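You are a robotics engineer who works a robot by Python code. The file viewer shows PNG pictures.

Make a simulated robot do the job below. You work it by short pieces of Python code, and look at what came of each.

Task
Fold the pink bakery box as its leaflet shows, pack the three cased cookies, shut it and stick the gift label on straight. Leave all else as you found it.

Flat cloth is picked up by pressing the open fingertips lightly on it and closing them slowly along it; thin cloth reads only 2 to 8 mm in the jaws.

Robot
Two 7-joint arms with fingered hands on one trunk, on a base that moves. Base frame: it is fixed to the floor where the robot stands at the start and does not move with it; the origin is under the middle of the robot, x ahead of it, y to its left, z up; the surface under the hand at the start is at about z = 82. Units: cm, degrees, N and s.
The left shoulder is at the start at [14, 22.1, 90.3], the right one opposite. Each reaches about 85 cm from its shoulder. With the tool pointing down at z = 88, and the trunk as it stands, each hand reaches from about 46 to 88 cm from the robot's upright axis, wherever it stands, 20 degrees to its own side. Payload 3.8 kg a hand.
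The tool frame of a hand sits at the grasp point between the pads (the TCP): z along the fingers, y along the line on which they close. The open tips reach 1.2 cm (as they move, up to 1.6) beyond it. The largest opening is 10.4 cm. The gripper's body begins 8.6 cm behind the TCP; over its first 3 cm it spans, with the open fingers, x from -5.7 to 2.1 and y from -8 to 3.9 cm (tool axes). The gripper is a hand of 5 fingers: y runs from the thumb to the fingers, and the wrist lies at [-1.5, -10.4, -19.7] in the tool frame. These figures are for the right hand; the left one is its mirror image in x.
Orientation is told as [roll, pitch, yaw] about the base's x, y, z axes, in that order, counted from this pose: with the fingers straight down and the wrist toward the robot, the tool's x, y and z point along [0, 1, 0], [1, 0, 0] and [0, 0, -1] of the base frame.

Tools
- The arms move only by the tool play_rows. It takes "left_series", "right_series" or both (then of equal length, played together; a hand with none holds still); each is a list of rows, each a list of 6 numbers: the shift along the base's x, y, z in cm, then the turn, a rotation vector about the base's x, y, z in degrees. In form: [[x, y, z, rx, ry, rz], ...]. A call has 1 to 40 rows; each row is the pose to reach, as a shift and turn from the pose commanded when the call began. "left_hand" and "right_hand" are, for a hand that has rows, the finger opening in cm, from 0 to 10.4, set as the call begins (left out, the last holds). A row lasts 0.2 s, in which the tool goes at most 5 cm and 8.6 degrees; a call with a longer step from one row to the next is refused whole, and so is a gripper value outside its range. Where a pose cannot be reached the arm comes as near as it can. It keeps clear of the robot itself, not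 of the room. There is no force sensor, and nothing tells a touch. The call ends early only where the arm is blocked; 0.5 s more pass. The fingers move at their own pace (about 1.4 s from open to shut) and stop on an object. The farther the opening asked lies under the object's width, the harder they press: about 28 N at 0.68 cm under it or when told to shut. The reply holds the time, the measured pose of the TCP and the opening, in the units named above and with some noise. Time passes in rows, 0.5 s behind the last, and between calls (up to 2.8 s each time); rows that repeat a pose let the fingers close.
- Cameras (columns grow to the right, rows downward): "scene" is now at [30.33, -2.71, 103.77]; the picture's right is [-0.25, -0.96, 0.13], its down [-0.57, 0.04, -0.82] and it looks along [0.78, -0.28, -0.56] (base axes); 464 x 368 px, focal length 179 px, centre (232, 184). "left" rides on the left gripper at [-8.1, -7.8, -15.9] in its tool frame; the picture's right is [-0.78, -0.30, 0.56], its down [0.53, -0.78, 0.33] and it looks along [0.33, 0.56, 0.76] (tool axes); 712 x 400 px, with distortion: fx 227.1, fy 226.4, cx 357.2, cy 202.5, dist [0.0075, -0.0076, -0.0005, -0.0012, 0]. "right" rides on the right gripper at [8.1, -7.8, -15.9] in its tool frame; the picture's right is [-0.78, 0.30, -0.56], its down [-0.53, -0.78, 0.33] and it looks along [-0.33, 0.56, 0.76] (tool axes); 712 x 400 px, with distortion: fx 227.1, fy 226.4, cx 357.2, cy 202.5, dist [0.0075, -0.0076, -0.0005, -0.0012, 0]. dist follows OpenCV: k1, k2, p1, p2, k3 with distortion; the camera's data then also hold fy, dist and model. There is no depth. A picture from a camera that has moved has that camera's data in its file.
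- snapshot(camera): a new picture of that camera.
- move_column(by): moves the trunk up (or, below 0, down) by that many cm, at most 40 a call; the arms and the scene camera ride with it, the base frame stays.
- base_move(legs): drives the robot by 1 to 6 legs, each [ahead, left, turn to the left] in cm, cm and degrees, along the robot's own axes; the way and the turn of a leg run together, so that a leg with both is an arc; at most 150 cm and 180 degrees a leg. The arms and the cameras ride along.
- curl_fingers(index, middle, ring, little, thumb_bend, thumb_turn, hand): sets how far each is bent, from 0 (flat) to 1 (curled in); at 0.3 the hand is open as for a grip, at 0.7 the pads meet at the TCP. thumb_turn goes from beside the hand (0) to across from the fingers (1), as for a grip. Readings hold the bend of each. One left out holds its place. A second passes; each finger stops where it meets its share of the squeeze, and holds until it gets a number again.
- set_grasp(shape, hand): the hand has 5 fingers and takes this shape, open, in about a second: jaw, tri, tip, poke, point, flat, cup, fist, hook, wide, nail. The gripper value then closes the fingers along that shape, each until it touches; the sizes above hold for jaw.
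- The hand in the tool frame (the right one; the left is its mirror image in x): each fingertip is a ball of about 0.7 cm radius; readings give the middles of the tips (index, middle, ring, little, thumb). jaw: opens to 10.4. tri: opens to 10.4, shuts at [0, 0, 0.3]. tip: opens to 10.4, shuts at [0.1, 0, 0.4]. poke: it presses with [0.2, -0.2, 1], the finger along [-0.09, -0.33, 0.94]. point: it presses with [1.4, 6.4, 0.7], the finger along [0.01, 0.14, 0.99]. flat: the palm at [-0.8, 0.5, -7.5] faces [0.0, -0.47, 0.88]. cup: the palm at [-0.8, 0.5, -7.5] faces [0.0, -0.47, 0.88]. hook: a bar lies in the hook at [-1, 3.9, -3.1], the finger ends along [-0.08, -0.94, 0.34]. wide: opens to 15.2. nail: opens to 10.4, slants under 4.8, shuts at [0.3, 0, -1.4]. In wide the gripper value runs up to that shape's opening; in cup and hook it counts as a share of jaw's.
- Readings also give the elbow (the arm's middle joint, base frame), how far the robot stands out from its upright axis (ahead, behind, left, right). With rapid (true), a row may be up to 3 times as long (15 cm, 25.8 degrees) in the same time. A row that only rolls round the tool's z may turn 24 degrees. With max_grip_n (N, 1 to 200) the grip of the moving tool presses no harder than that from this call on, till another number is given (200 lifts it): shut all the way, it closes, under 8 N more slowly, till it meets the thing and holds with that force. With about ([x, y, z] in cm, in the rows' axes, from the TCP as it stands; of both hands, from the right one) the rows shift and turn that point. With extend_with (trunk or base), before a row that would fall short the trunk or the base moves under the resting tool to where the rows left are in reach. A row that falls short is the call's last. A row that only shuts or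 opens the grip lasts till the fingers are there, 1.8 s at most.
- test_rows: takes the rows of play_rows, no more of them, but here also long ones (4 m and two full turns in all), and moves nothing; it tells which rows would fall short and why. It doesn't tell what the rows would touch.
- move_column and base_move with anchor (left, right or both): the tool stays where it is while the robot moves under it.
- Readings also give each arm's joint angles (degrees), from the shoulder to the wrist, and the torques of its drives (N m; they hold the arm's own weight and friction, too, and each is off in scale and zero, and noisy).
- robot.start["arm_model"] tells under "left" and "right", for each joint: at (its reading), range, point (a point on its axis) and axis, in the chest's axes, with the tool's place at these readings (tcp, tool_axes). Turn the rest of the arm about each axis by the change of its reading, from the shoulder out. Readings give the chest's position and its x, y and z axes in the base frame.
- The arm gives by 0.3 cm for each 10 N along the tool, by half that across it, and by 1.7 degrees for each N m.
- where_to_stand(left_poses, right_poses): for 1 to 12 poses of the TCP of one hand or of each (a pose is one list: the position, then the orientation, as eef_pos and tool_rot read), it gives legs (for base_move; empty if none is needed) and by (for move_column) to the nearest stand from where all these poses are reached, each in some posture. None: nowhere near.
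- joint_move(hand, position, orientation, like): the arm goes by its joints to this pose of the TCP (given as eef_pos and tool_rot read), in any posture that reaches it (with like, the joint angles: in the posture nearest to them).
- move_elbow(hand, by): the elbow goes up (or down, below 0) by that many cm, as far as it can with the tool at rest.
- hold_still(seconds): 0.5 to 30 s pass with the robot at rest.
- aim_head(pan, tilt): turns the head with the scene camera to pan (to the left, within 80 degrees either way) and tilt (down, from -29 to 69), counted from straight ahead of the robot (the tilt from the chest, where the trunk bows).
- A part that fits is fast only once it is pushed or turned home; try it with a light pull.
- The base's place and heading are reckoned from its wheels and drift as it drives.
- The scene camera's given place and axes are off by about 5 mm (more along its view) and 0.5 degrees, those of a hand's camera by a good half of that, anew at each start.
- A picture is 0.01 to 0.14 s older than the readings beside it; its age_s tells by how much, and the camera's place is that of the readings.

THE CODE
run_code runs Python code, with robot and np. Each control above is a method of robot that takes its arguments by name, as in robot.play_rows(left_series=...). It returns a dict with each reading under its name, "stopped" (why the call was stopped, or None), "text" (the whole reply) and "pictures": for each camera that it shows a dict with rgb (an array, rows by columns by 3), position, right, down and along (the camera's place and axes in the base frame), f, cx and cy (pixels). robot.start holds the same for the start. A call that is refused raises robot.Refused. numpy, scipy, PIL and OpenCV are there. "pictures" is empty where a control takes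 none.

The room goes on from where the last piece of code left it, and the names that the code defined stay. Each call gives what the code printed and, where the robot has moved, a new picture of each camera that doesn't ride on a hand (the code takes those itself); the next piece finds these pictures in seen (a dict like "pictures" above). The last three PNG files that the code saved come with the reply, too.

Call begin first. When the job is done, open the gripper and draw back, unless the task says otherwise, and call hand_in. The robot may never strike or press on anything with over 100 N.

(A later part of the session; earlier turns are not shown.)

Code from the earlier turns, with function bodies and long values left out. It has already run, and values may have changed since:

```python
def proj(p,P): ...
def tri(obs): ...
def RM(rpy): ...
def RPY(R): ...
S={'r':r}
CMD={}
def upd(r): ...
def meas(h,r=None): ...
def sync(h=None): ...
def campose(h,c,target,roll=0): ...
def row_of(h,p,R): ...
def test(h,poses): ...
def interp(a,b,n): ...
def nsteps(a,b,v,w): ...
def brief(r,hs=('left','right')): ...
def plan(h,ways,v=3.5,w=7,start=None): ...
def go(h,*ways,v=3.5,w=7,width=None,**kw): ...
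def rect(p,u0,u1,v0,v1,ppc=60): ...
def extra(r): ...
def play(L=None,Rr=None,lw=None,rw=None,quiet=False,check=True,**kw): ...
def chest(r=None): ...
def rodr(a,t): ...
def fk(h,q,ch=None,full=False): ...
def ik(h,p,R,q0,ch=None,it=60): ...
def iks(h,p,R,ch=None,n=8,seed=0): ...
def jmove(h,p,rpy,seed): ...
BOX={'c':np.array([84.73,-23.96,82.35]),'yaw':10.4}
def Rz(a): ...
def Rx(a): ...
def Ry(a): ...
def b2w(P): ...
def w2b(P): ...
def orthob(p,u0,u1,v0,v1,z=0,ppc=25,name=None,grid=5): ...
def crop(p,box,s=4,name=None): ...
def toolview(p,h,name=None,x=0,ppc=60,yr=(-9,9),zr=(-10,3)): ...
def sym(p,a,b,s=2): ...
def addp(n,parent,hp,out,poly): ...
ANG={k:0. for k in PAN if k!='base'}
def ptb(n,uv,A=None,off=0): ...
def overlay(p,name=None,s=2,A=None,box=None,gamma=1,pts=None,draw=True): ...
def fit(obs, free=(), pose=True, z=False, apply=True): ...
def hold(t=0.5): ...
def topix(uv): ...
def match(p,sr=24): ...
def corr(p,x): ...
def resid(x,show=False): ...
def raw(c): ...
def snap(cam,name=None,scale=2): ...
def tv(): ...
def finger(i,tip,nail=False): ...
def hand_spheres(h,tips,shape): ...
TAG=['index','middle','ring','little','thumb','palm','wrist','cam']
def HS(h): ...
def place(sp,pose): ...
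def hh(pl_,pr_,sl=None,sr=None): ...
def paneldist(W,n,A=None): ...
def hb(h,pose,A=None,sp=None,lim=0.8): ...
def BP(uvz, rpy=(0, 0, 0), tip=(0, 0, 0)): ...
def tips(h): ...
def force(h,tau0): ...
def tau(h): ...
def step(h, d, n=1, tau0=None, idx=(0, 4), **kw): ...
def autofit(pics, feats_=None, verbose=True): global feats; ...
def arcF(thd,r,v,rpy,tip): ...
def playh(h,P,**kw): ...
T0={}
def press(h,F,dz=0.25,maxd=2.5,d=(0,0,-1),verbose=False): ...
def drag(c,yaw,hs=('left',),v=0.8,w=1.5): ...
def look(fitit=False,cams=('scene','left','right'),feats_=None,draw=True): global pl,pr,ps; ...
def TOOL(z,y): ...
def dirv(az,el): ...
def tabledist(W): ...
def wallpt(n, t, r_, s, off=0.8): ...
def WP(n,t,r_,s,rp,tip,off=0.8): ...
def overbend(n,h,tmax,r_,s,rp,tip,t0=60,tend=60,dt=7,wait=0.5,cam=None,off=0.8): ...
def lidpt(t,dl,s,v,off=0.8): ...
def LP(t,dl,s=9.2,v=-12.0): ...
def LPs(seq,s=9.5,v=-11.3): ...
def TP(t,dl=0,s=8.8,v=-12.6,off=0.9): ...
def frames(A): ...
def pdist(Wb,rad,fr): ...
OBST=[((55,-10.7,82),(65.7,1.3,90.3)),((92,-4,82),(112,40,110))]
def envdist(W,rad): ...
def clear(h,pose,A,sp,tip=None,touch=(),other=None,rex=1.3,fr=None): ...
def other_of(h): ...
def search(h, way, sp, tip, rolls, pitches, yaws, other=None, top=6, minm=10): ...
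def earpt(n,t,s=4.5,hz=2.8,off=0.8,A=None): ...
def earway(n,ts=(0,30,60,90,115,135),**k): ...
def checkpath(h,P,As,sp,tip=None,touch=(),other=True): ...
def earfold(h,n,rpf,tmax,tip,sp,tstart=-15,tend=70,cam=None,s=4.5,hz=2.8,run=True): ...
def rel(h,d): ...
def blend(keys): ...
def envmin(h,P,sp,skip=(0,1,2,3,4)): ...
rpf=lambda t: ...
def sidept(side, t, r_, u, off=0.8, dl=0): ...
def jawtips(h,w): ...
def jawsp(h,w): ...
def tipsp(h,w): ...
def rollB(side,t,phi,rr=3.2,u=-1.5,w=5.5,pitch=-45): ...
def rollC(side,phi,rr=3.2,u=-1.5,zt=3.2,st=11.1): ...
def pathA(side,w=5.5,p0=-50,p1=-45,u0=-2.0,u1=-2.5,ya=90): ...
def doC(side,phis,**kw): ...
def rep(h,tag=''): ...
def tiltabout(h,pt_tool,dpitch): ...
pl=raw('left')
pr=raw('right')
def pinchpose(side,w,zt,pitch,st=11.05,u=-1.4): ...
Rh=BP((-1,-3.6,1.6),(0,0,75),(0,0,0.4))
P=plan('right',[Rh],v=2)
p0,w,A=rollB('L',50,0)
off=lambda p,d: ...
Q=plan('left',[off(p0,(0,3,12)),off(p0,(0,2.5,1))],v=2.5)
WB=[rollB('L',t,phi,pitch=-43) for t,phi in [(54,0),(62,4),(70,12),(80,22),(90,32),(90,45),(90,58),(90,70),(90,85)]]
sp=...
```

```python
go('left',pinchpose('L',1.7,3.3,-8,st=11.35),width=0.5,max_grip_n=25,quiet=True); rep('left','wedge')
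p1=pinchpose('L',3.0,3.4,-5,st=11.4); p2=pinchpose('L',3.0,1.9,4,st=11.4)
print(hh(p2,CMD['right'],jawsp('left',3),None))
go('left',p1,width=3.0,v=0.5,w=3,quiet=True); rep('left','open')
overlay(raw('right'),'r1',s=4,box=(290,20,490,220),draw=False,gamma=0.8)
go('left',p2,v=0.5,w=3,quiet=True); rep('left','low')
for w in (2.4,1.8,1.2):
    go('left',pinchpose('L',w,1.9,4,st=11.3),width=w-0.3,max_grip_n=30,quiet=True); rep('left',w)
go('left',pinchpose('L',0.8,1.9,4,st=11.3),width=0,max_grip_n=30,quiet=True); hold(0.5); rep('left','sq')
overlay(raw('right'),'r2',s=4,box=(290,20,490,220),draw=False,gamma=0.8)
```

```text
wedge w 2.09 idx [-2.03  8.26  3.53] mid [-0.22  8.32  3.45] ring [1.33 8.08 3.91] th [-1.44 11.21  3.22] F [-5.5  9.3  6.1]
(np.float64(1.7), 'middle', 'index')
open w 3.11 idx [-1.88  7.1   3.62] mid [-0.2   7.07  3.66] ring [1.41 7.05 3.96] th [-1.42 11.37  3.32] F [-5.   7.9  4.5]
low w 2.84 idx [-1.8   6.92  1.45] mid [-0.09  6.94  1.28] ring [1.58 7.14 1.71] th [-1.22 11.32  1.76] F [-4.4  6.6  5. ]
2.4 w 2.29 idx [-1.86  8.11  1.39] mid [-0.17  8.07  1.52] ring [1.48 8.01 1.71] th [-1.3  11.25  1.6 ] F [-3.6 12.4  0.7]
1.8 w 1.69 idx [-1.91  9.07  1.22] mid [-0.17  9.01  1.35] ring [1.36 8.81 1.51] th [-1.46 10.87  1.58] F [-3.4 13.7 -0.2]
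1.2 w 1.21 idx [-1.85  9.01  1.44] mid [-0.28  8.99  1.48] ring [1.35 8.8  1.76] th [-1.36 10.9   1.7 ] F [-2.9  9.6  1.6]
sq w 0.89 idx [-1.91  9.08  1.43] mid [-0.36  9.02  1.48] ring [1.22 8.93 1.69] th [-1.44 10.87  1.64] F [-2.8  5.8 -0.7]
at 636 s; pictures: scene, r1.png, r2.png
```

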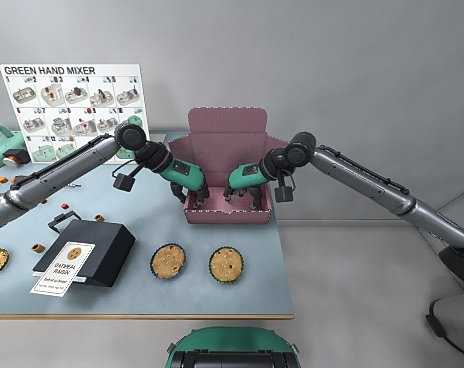

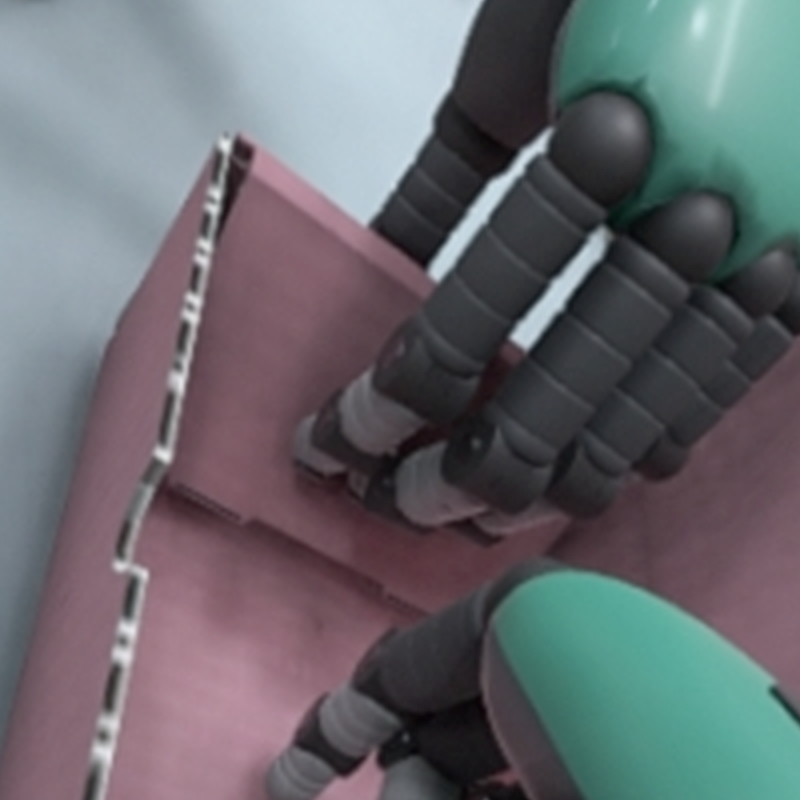

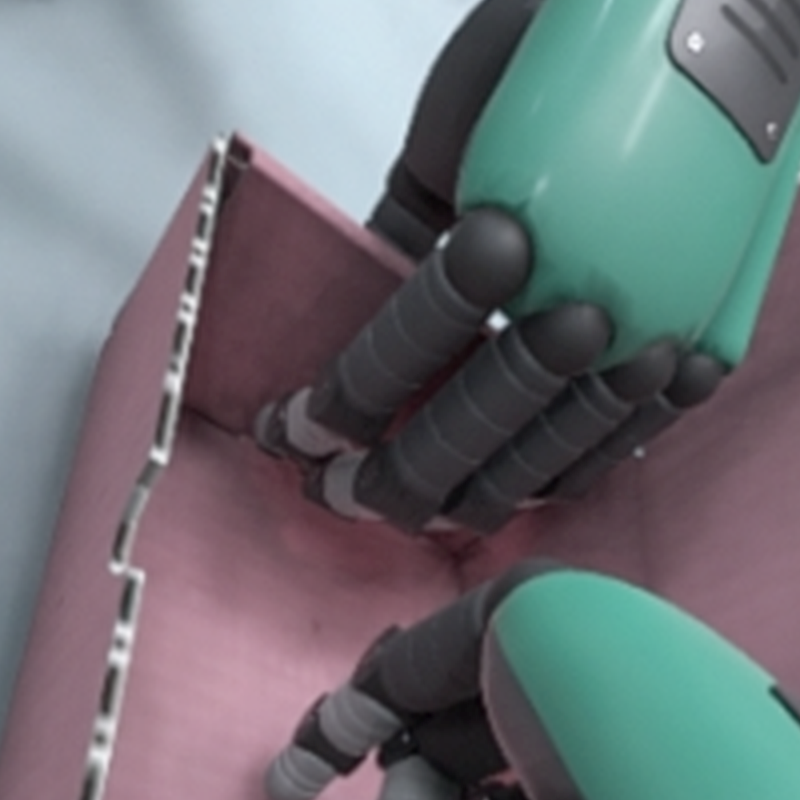

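```python
go('left',pinchpose('L',2.6,1.9,0,st=11.9),width=2.6,quiet=True); hold(0.5); rep('left','open')
go('left',rel('left',(0,0.2,7.5)),v=1.5,quiet=True)
go('left',BP((-3,14,14),(0,-15,-80)),quiet=True,max_grip_n=200)
ANG.update(sL=90,tL=90,iL=90)
look(cams=('scene','left'))
overlay(pr,'r2',s=5,box=(290,20,490,220),draw=False,gamma=0.7)
```

```text
open w 2.56 idx [-1.73  7.79  1.74] mid [-0.18  7.8   1.81] ring [1.49 7.64 2.01] th [-1.2  11.8   1.76] F [-3.7  3.8  1.8]
at 641 s; pictures: scene, scene.png, left.png, r2.png
```

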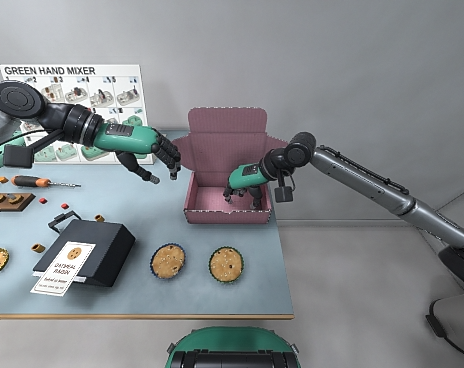

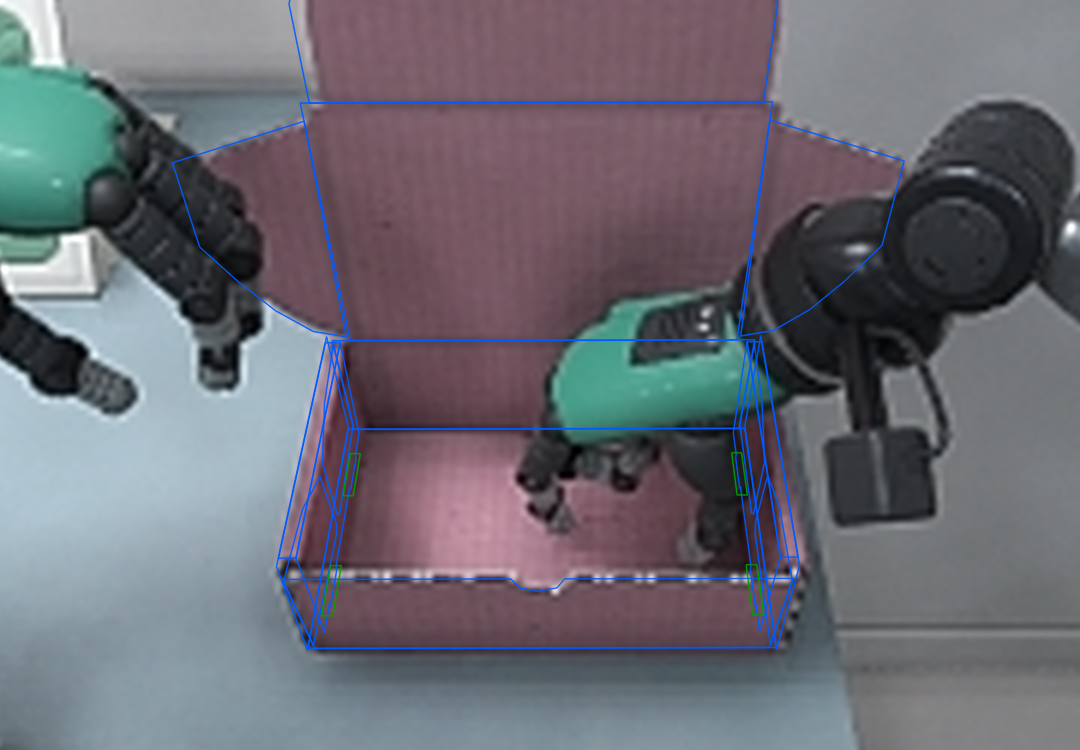

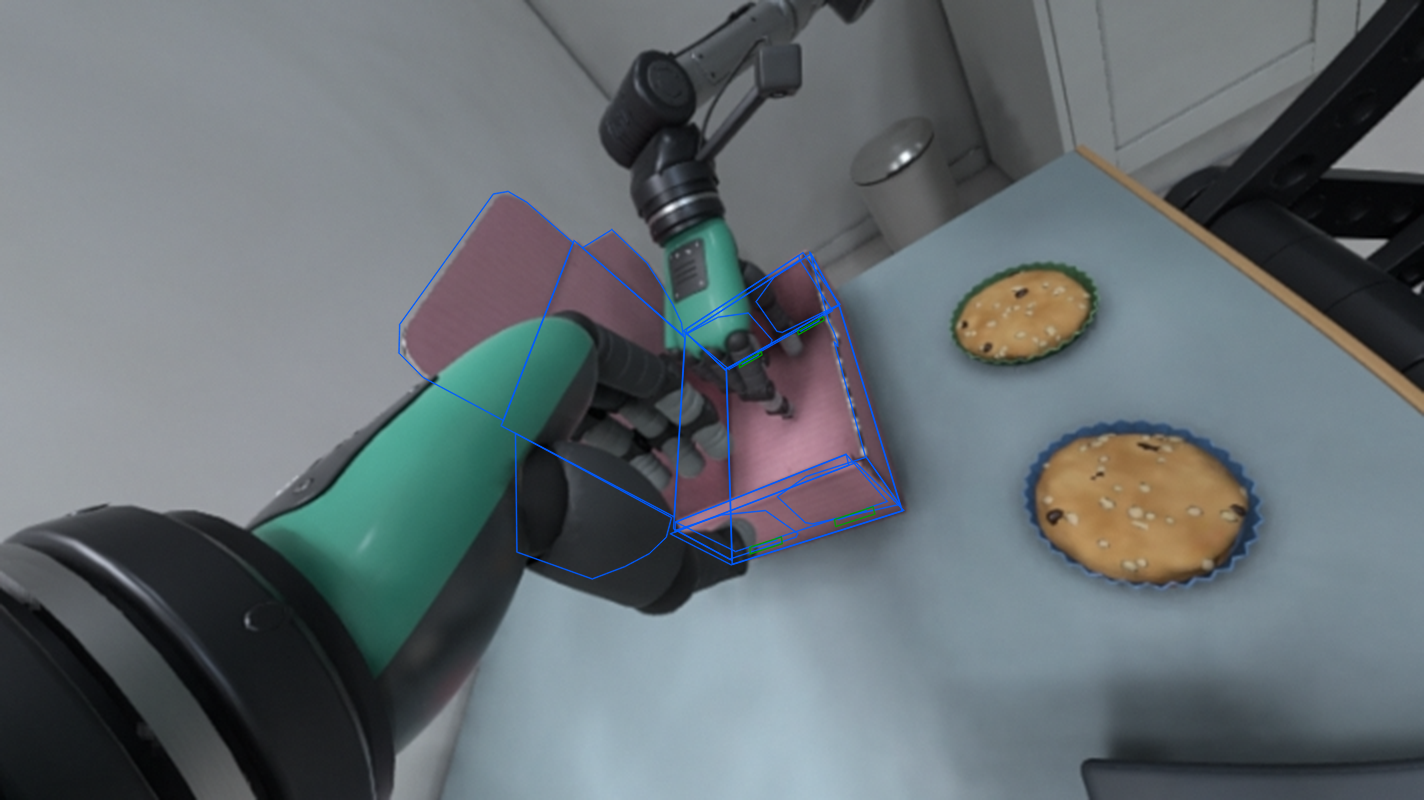

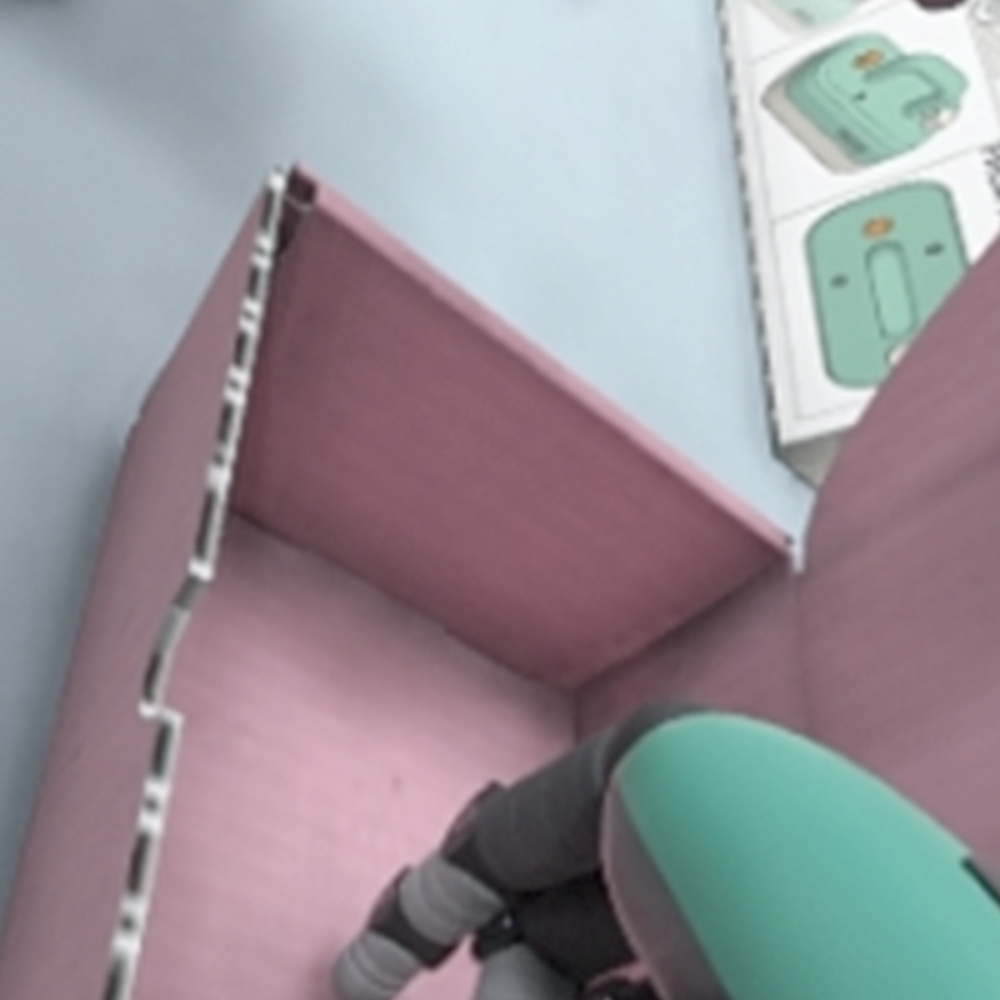

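```python
def sideR(side,tau_,chi):
    s=1 if side=='L' else -1; t=np.radians(tau_); c=np.radians(chi)
    z=np.array([np.sin(c)*np.cos(t),-s*np.cos(c)*np.cos(t),-np.sin(t)]); y=np.array([np.cos(c),s*np.sin(c),0.])
    return np.c_[np.cross(y,z),y,z]
def wingpath(side,tau_,chi,w=3.7,z=13.0,end=126,r=4.4):
    h='left' if side=='L' else 'right'; s=1 if side=='L' else -1
    th=jawtips(h,w)[4]; hu=ptb('lid',(12.9+z-6.5,0))[0][0]; P=[];As=[]
    for psi in np.r_[np.arange(-10,90,10),np.linspace(90,end,7)]:
        a=np.radians(psi); rr=r if psi<=90 else (r+0.8*np.cos(a))/np.sin(a)
        pt=(hu-rr*np.sin(a)+0.8*np.cos(a),s*(9.15+rr*np.cos(a)+0.8*np.sin(a)),z)
        P.append(BP(pt,sideR(side,tau_,chi),th)); As.append(dict(ANG,**{'w'+side:max(psi,0)}))
    return P,As,th
sp=jawsp('left',3.7)
for tau_ in (20,30,40):
  for chi in (0,10):
    P,As,th=wingpath('L',tau_,chi); print(tau_,chi,end=' ')
    checkpath('left',P[3:],As[3:],sp,th,('wL',))
    q=S['r']['left_joint angles']; qs=[]
    for p in plan('left',[P[0],P[8],P[-1]]): q,e,m=ik('left',*p,q,it=30); qs.append(np.r_[q,e,m])
    qs=np.array(qs); print('   ',qs.min(0).round(),qs.max(0).round(), hb('left',P[-1],As[-1],sp,0.6),hb('left',P[0],As[0],sp,0.6))
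```

```text
20 0 min clearance -0.07 ('lid', 'index') at 8 of 14
    [ 19.  36. -27. 100.  78. -72. -38.   0.  27.] [ 47.  62.  -4. 117. 111. -45.  47.   0.  44.] {'lid': (0.1, 'index', 'out'), 'wL': (0.1, 'thumb', 'out')} {'wL': (0.1, 'thumb', 'out')}
20 10 min clearance -0.2 ('lid', 'ring') at 13 of 14
    [ 13.  39. -26. 106.  60. -70. -38.   0.  19.] [ 47.  62.  -4. 125. 111. -39.  66.   0.  38.] {'lid': (-0.0, 'ring', 'out'), 'wL': (0.0, 'ring', 'in')} {'wL': (-0.3, 'thumb', 'out')}
30 0 min clearance -0.07 ('lid', 'index') at 8 of 14
    [ 25.  44. -27. 102.  72. -71. -38.   0.  25.] [ 48.  62. -11. 119. 110. -46.  56.   0.  42.] {'lid': (0.1, 'index', 'out'), 'wL': (0.1, 'thumb', 'out')} {'wL': (0.0, 'thumb', 'out')}
30 10 min clearance -0.24 ('lid', 'ring') at 13 of 14
    [ 20.  47. -27. 109.  54. -69. -38.   0.  18.] [ 47.  63.  -9. 126. 110. -43.  74.   0.  35.] {'lid': (-0.1, 'ring', 'out'), 'wL': (0.0, 'ring', 'in')} {'wL': (-0.3, 'thumb', 'out')}
40 0 min clearance -0.07 ('lid', 'index') at 8 of 14
    [ 36.  51. -31. 105.  67. -69. -37.   0.  23.] [ 48.  63. -18. 121. 110. -49.  63.   0.  39.] {'lid': (0.1, 'index', 'out'), 'wL': (0.1, 'thumb', 'out')} {'wL': (-0.0, 'thumb', 'out')}
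40 10 min clearance -0.23 ('lid', 'middle') at 12 of 14
    [ 33.  54. -28. 112.  51. -68. -37.   0.  17.] [ 47.  63. -15. 127. 110. -48.  79.   0.  32.] {'lid': (-0.1, 'middle', 'out'), 'wL': (0.1, 'thumb', 'out')} {'wL': (-0.4, 'thumb', 'out')}
at 641 s; pictures: none, as the robot has not moved
```

```python
P,As,th=wingpath('L',30,0,w=4.0); sp=jawsp('left',4.0)
Q=plan('left',[off(P[0],(-8,6.5,2)),off(P[0],(0,4.2,0.5)),P[0]],v=2.5)
checkpath('left',Q[:-1],ANG,sp,th)
print([round(float(envdist(place(sp,p)[:,:3],sp[:,3]).min()),1) for p in Q])
play(L=Q,lw=4.0,quiet=True); rep('left')
look()
```

```text
min clearance 0.79 ('wL', 'thumb') at 18 of 19
[10.0, 9.9, 9.9, 10.0, 10.0, 10.1, 9.6, 9.2, 8.9, 8.8, 8.7, 8.4, 8.1, 7.7, 6.0, 4.4, 2.7, 1.0, 1.7, 2.9]
 w 3.93 idx [13.66 12.8  13.33] mid [13.62 13.75 11.77] ring [13.69 14.9  10.62] th [ 8.08 13.18 12.93] F [-10.7   6.    2.3]
at 646 s; pictures: scene, scene.png, left.png, right.png
```

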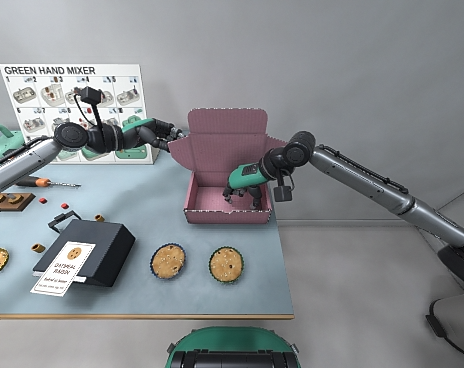

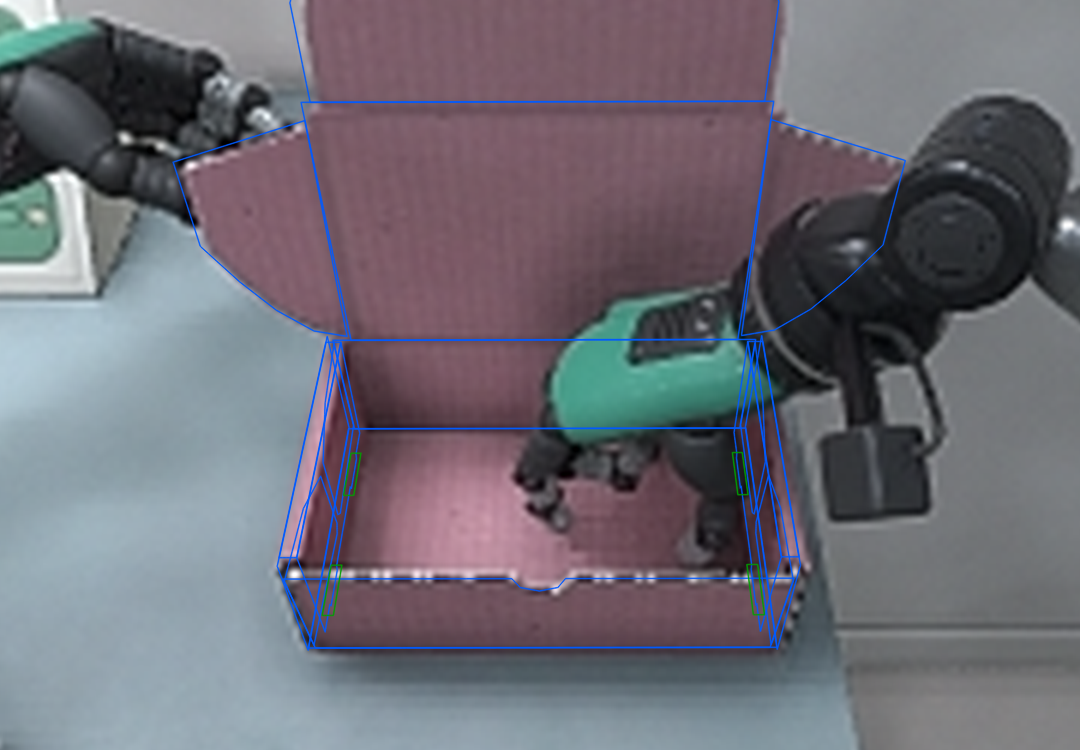

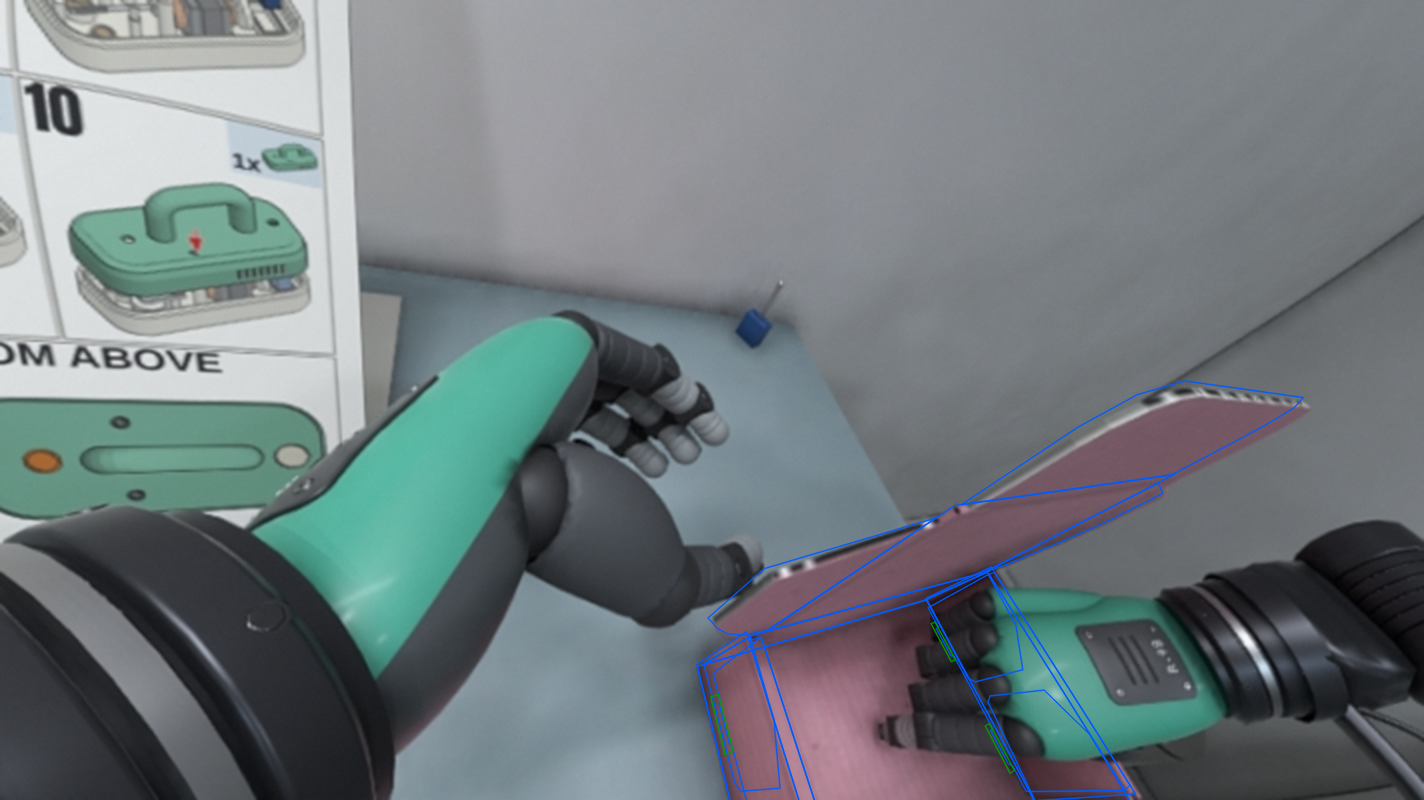

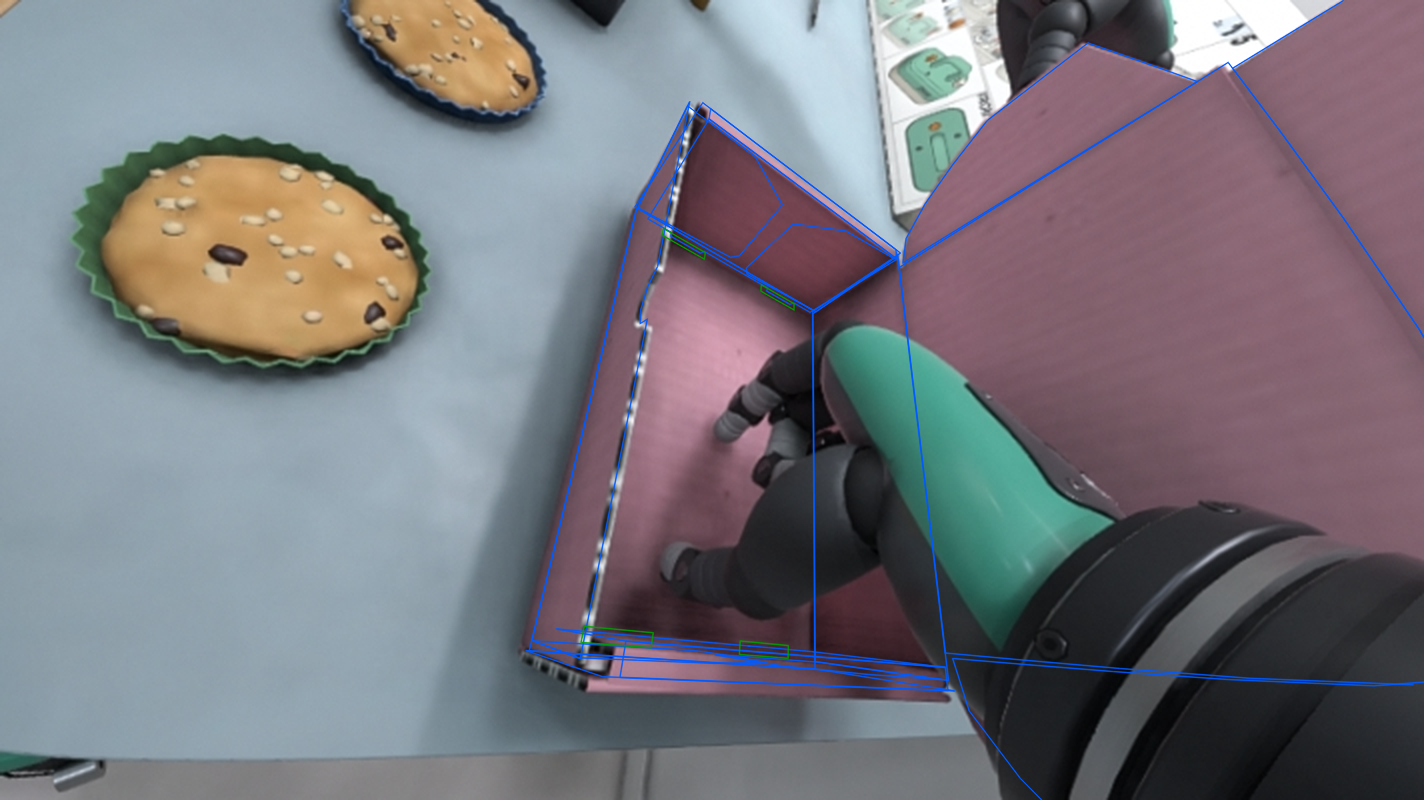

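```python
T0['left']=tau('left')
go('left',*P[1:9],v=1.0,quiet=True); rep('left')
ANG['wL']=70
look(cams=('left','right'))
```

```text
w 4.01 idx [ 8.2  11.14 13.22] mid [ 8.17 12.1  11.66] ring [ 8.24 13.24 10.51] th [ 2.76 11.61 12.64] F [1.7 2.1 0.4]
at 648 s; pictures: scene, left.png, right.png
```

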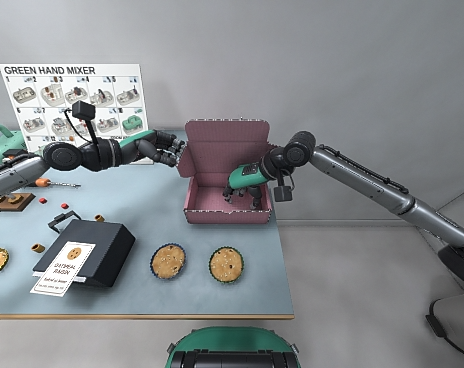

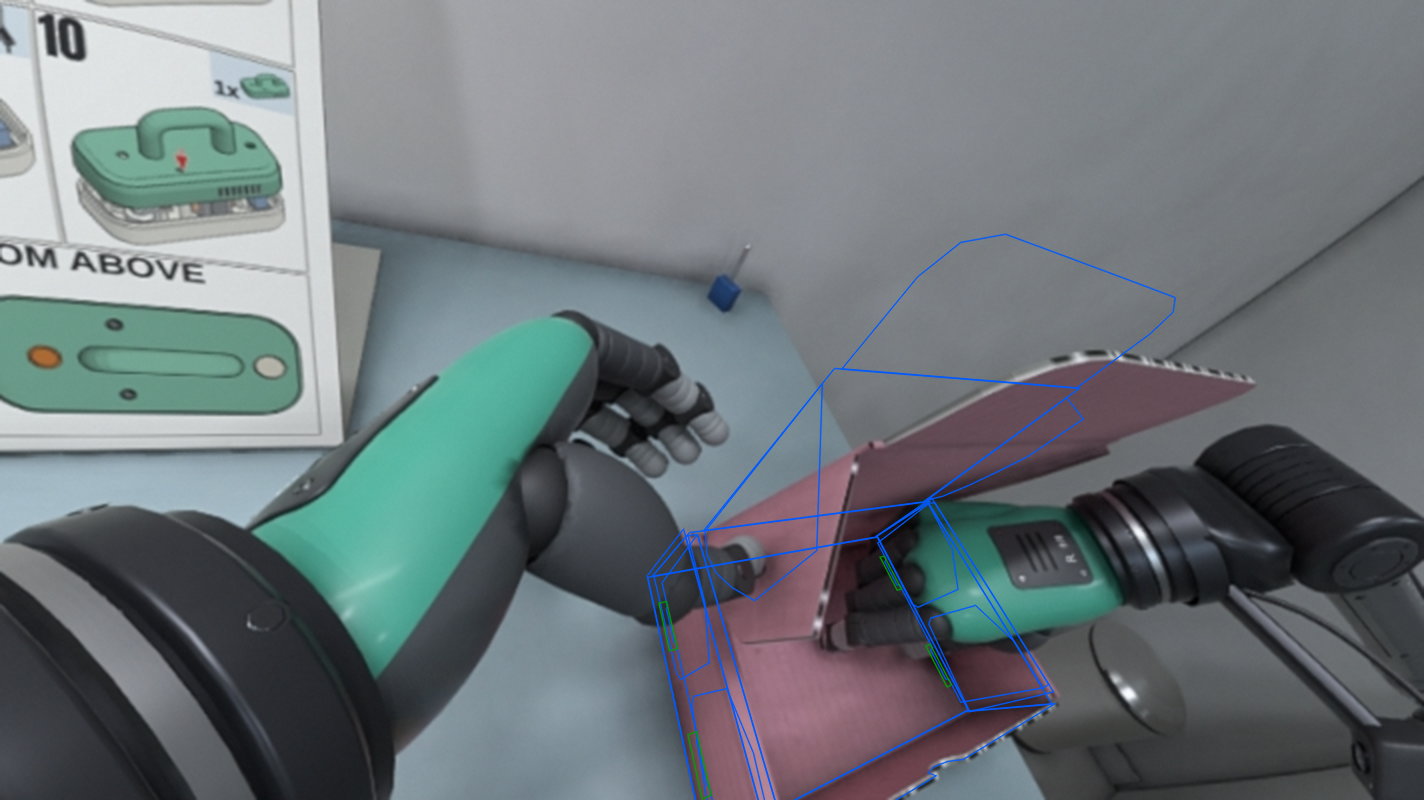

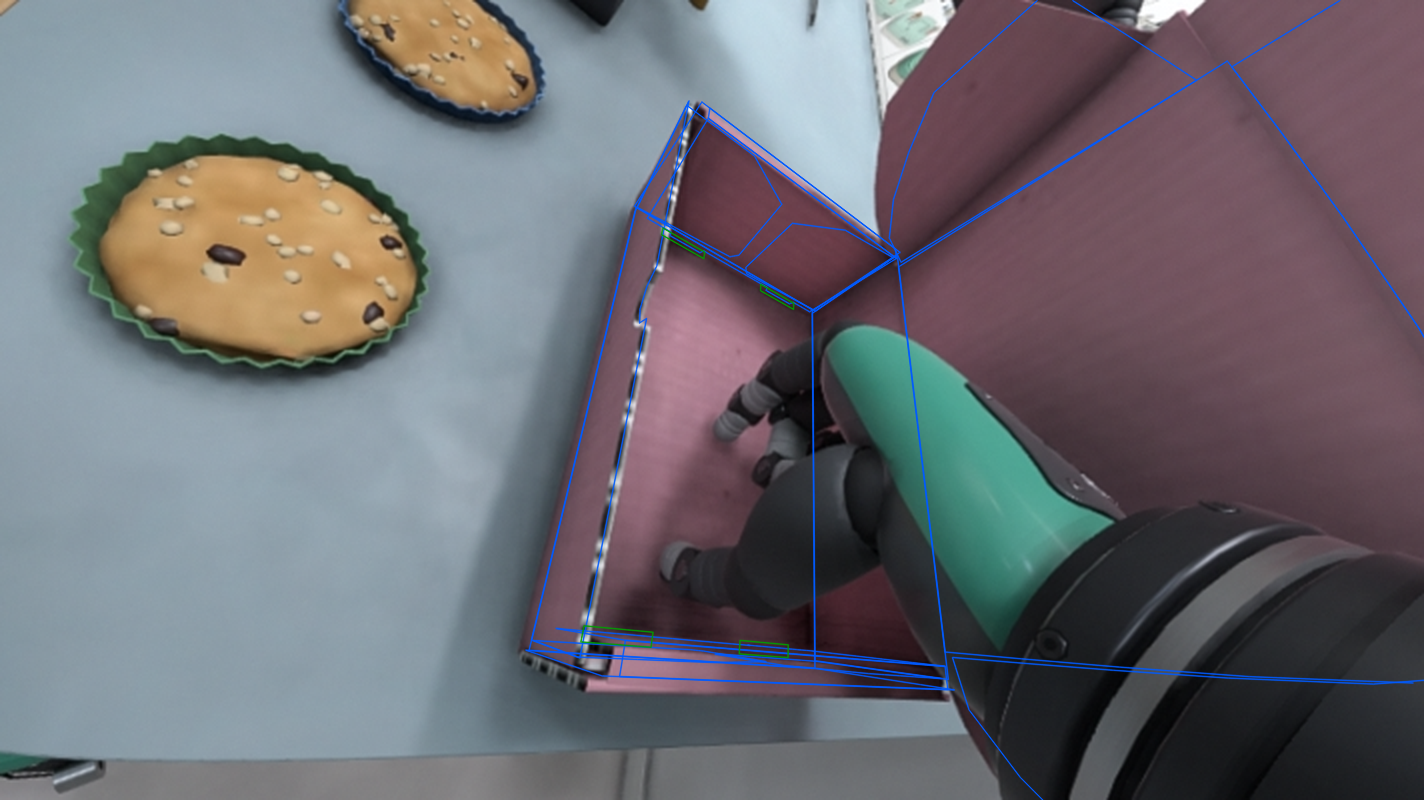

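```python
fit([(pl,2,'wL',(22.8,14.85),(818,640)),(pl,2,'lid',(25.5,9.15),(875,443)),(pr,2,'lid',(25.5,9.15),(1183,12))],free=('lid','wL'),pose=False)
go('left',*P[9:14],v=0.7,quiet=True); rep('left')
ANG['wL']=108; ANG['lid']=3
look(cams=('left','right'))
```

```text
shift [0. 0. 0. 0.] {'lid': np.float64(11.6), 'wL': np.float64(69.3)} res [0.   0.18 0.21]
{'c': array([ 79. , -32. ,  82.2]), 'yaw': np.float64(6.0)}
 w 3.92 idx [ 7.58  8.11 13.24] mid [ 7.54  9.07 11.68] ring [ 7.62 10.21 10.53] th [ 2.    8.52 12.83] F [-3.7  4.   2.5]
at 650 s; pictures: scene, left.png, right.png
```

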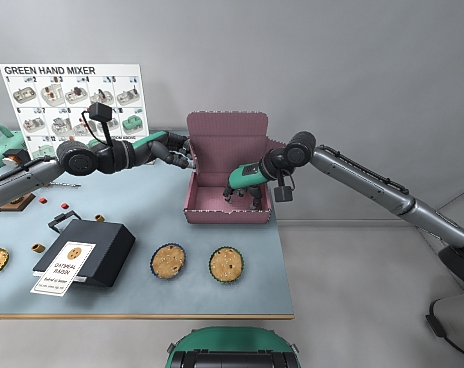

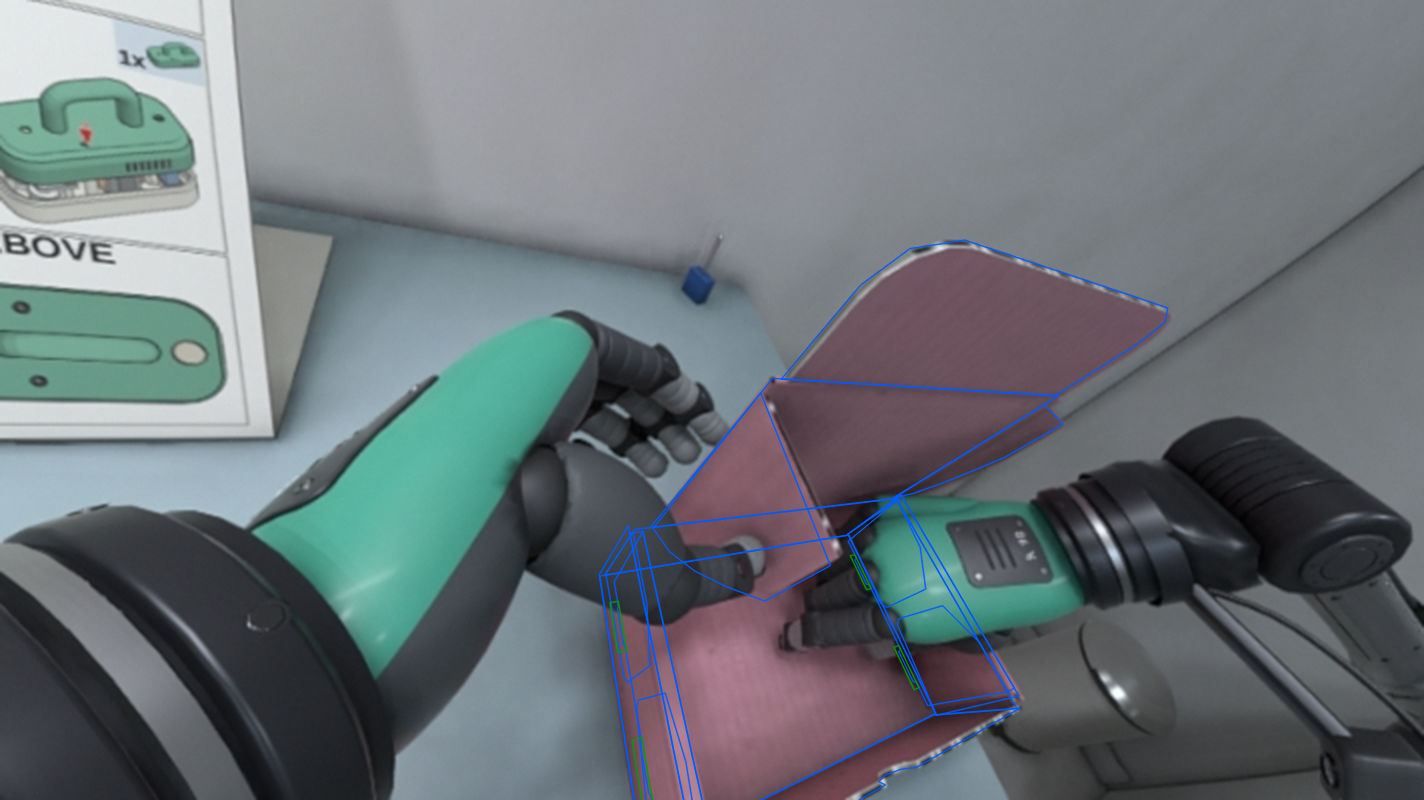

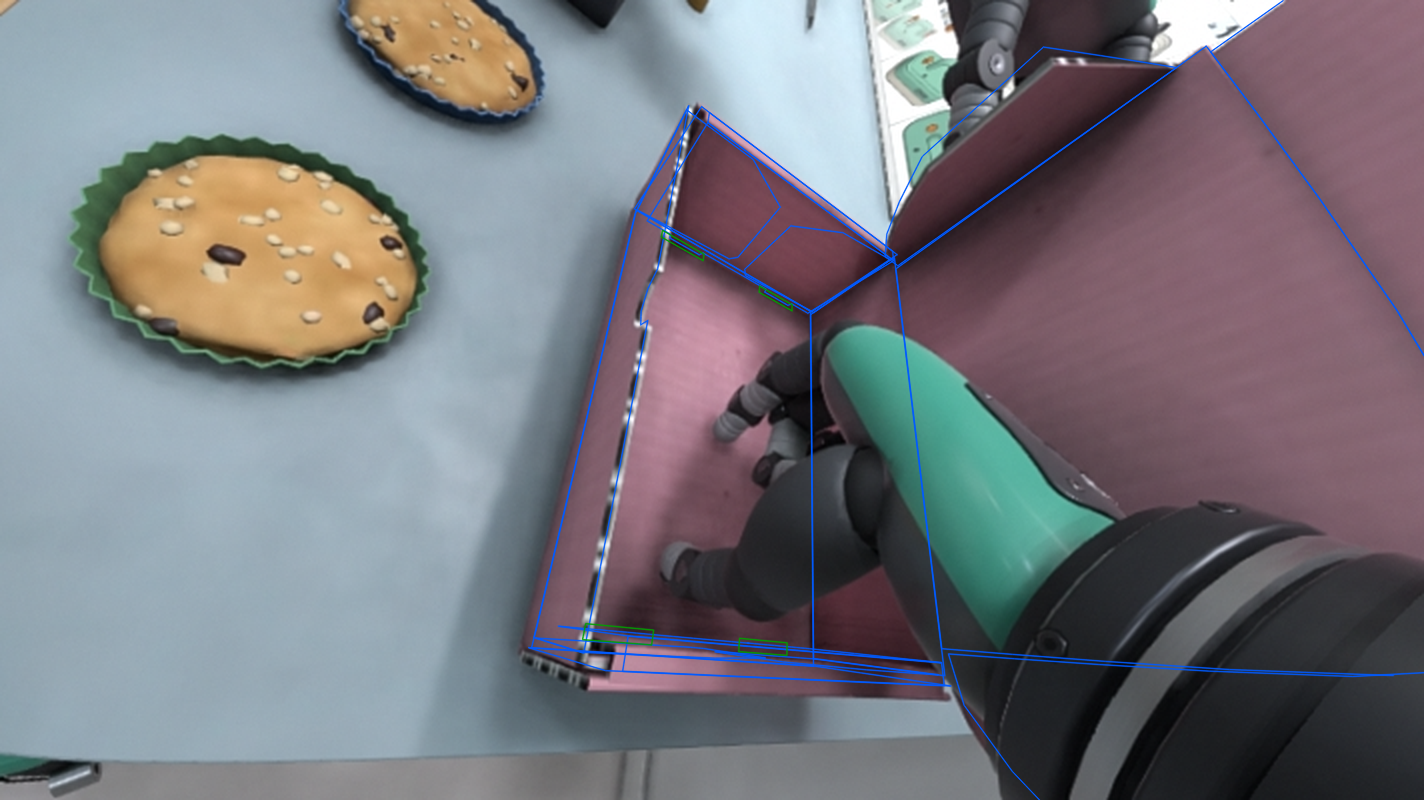

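```python
go('left',*P[14:16],v=0.5,quiet=True); rep('left')
p1=raw('right'); overlay(p1,'r1',s=4,box=(400,0,640,160),A=dict(ANG,wL=124,lid=1))
go('left',P[13],P[10],off(P[10],(0,2.5,0)),v=1.0,quiet=True)
ANG['wL']=84; ANG['lid']=1
look(cams=('left','right'))
```

```text
w 4.07 idx [ 7.56  7.12 13.18] mid [ 7.52  8.07 11.62] ring [ 7.6   9.22 10.47] th [ 2.11  7.65 12.71] F [-4.6  5.6  2.7]
at 653 s; pictures: scene, r1.png, left.png, right.png
```

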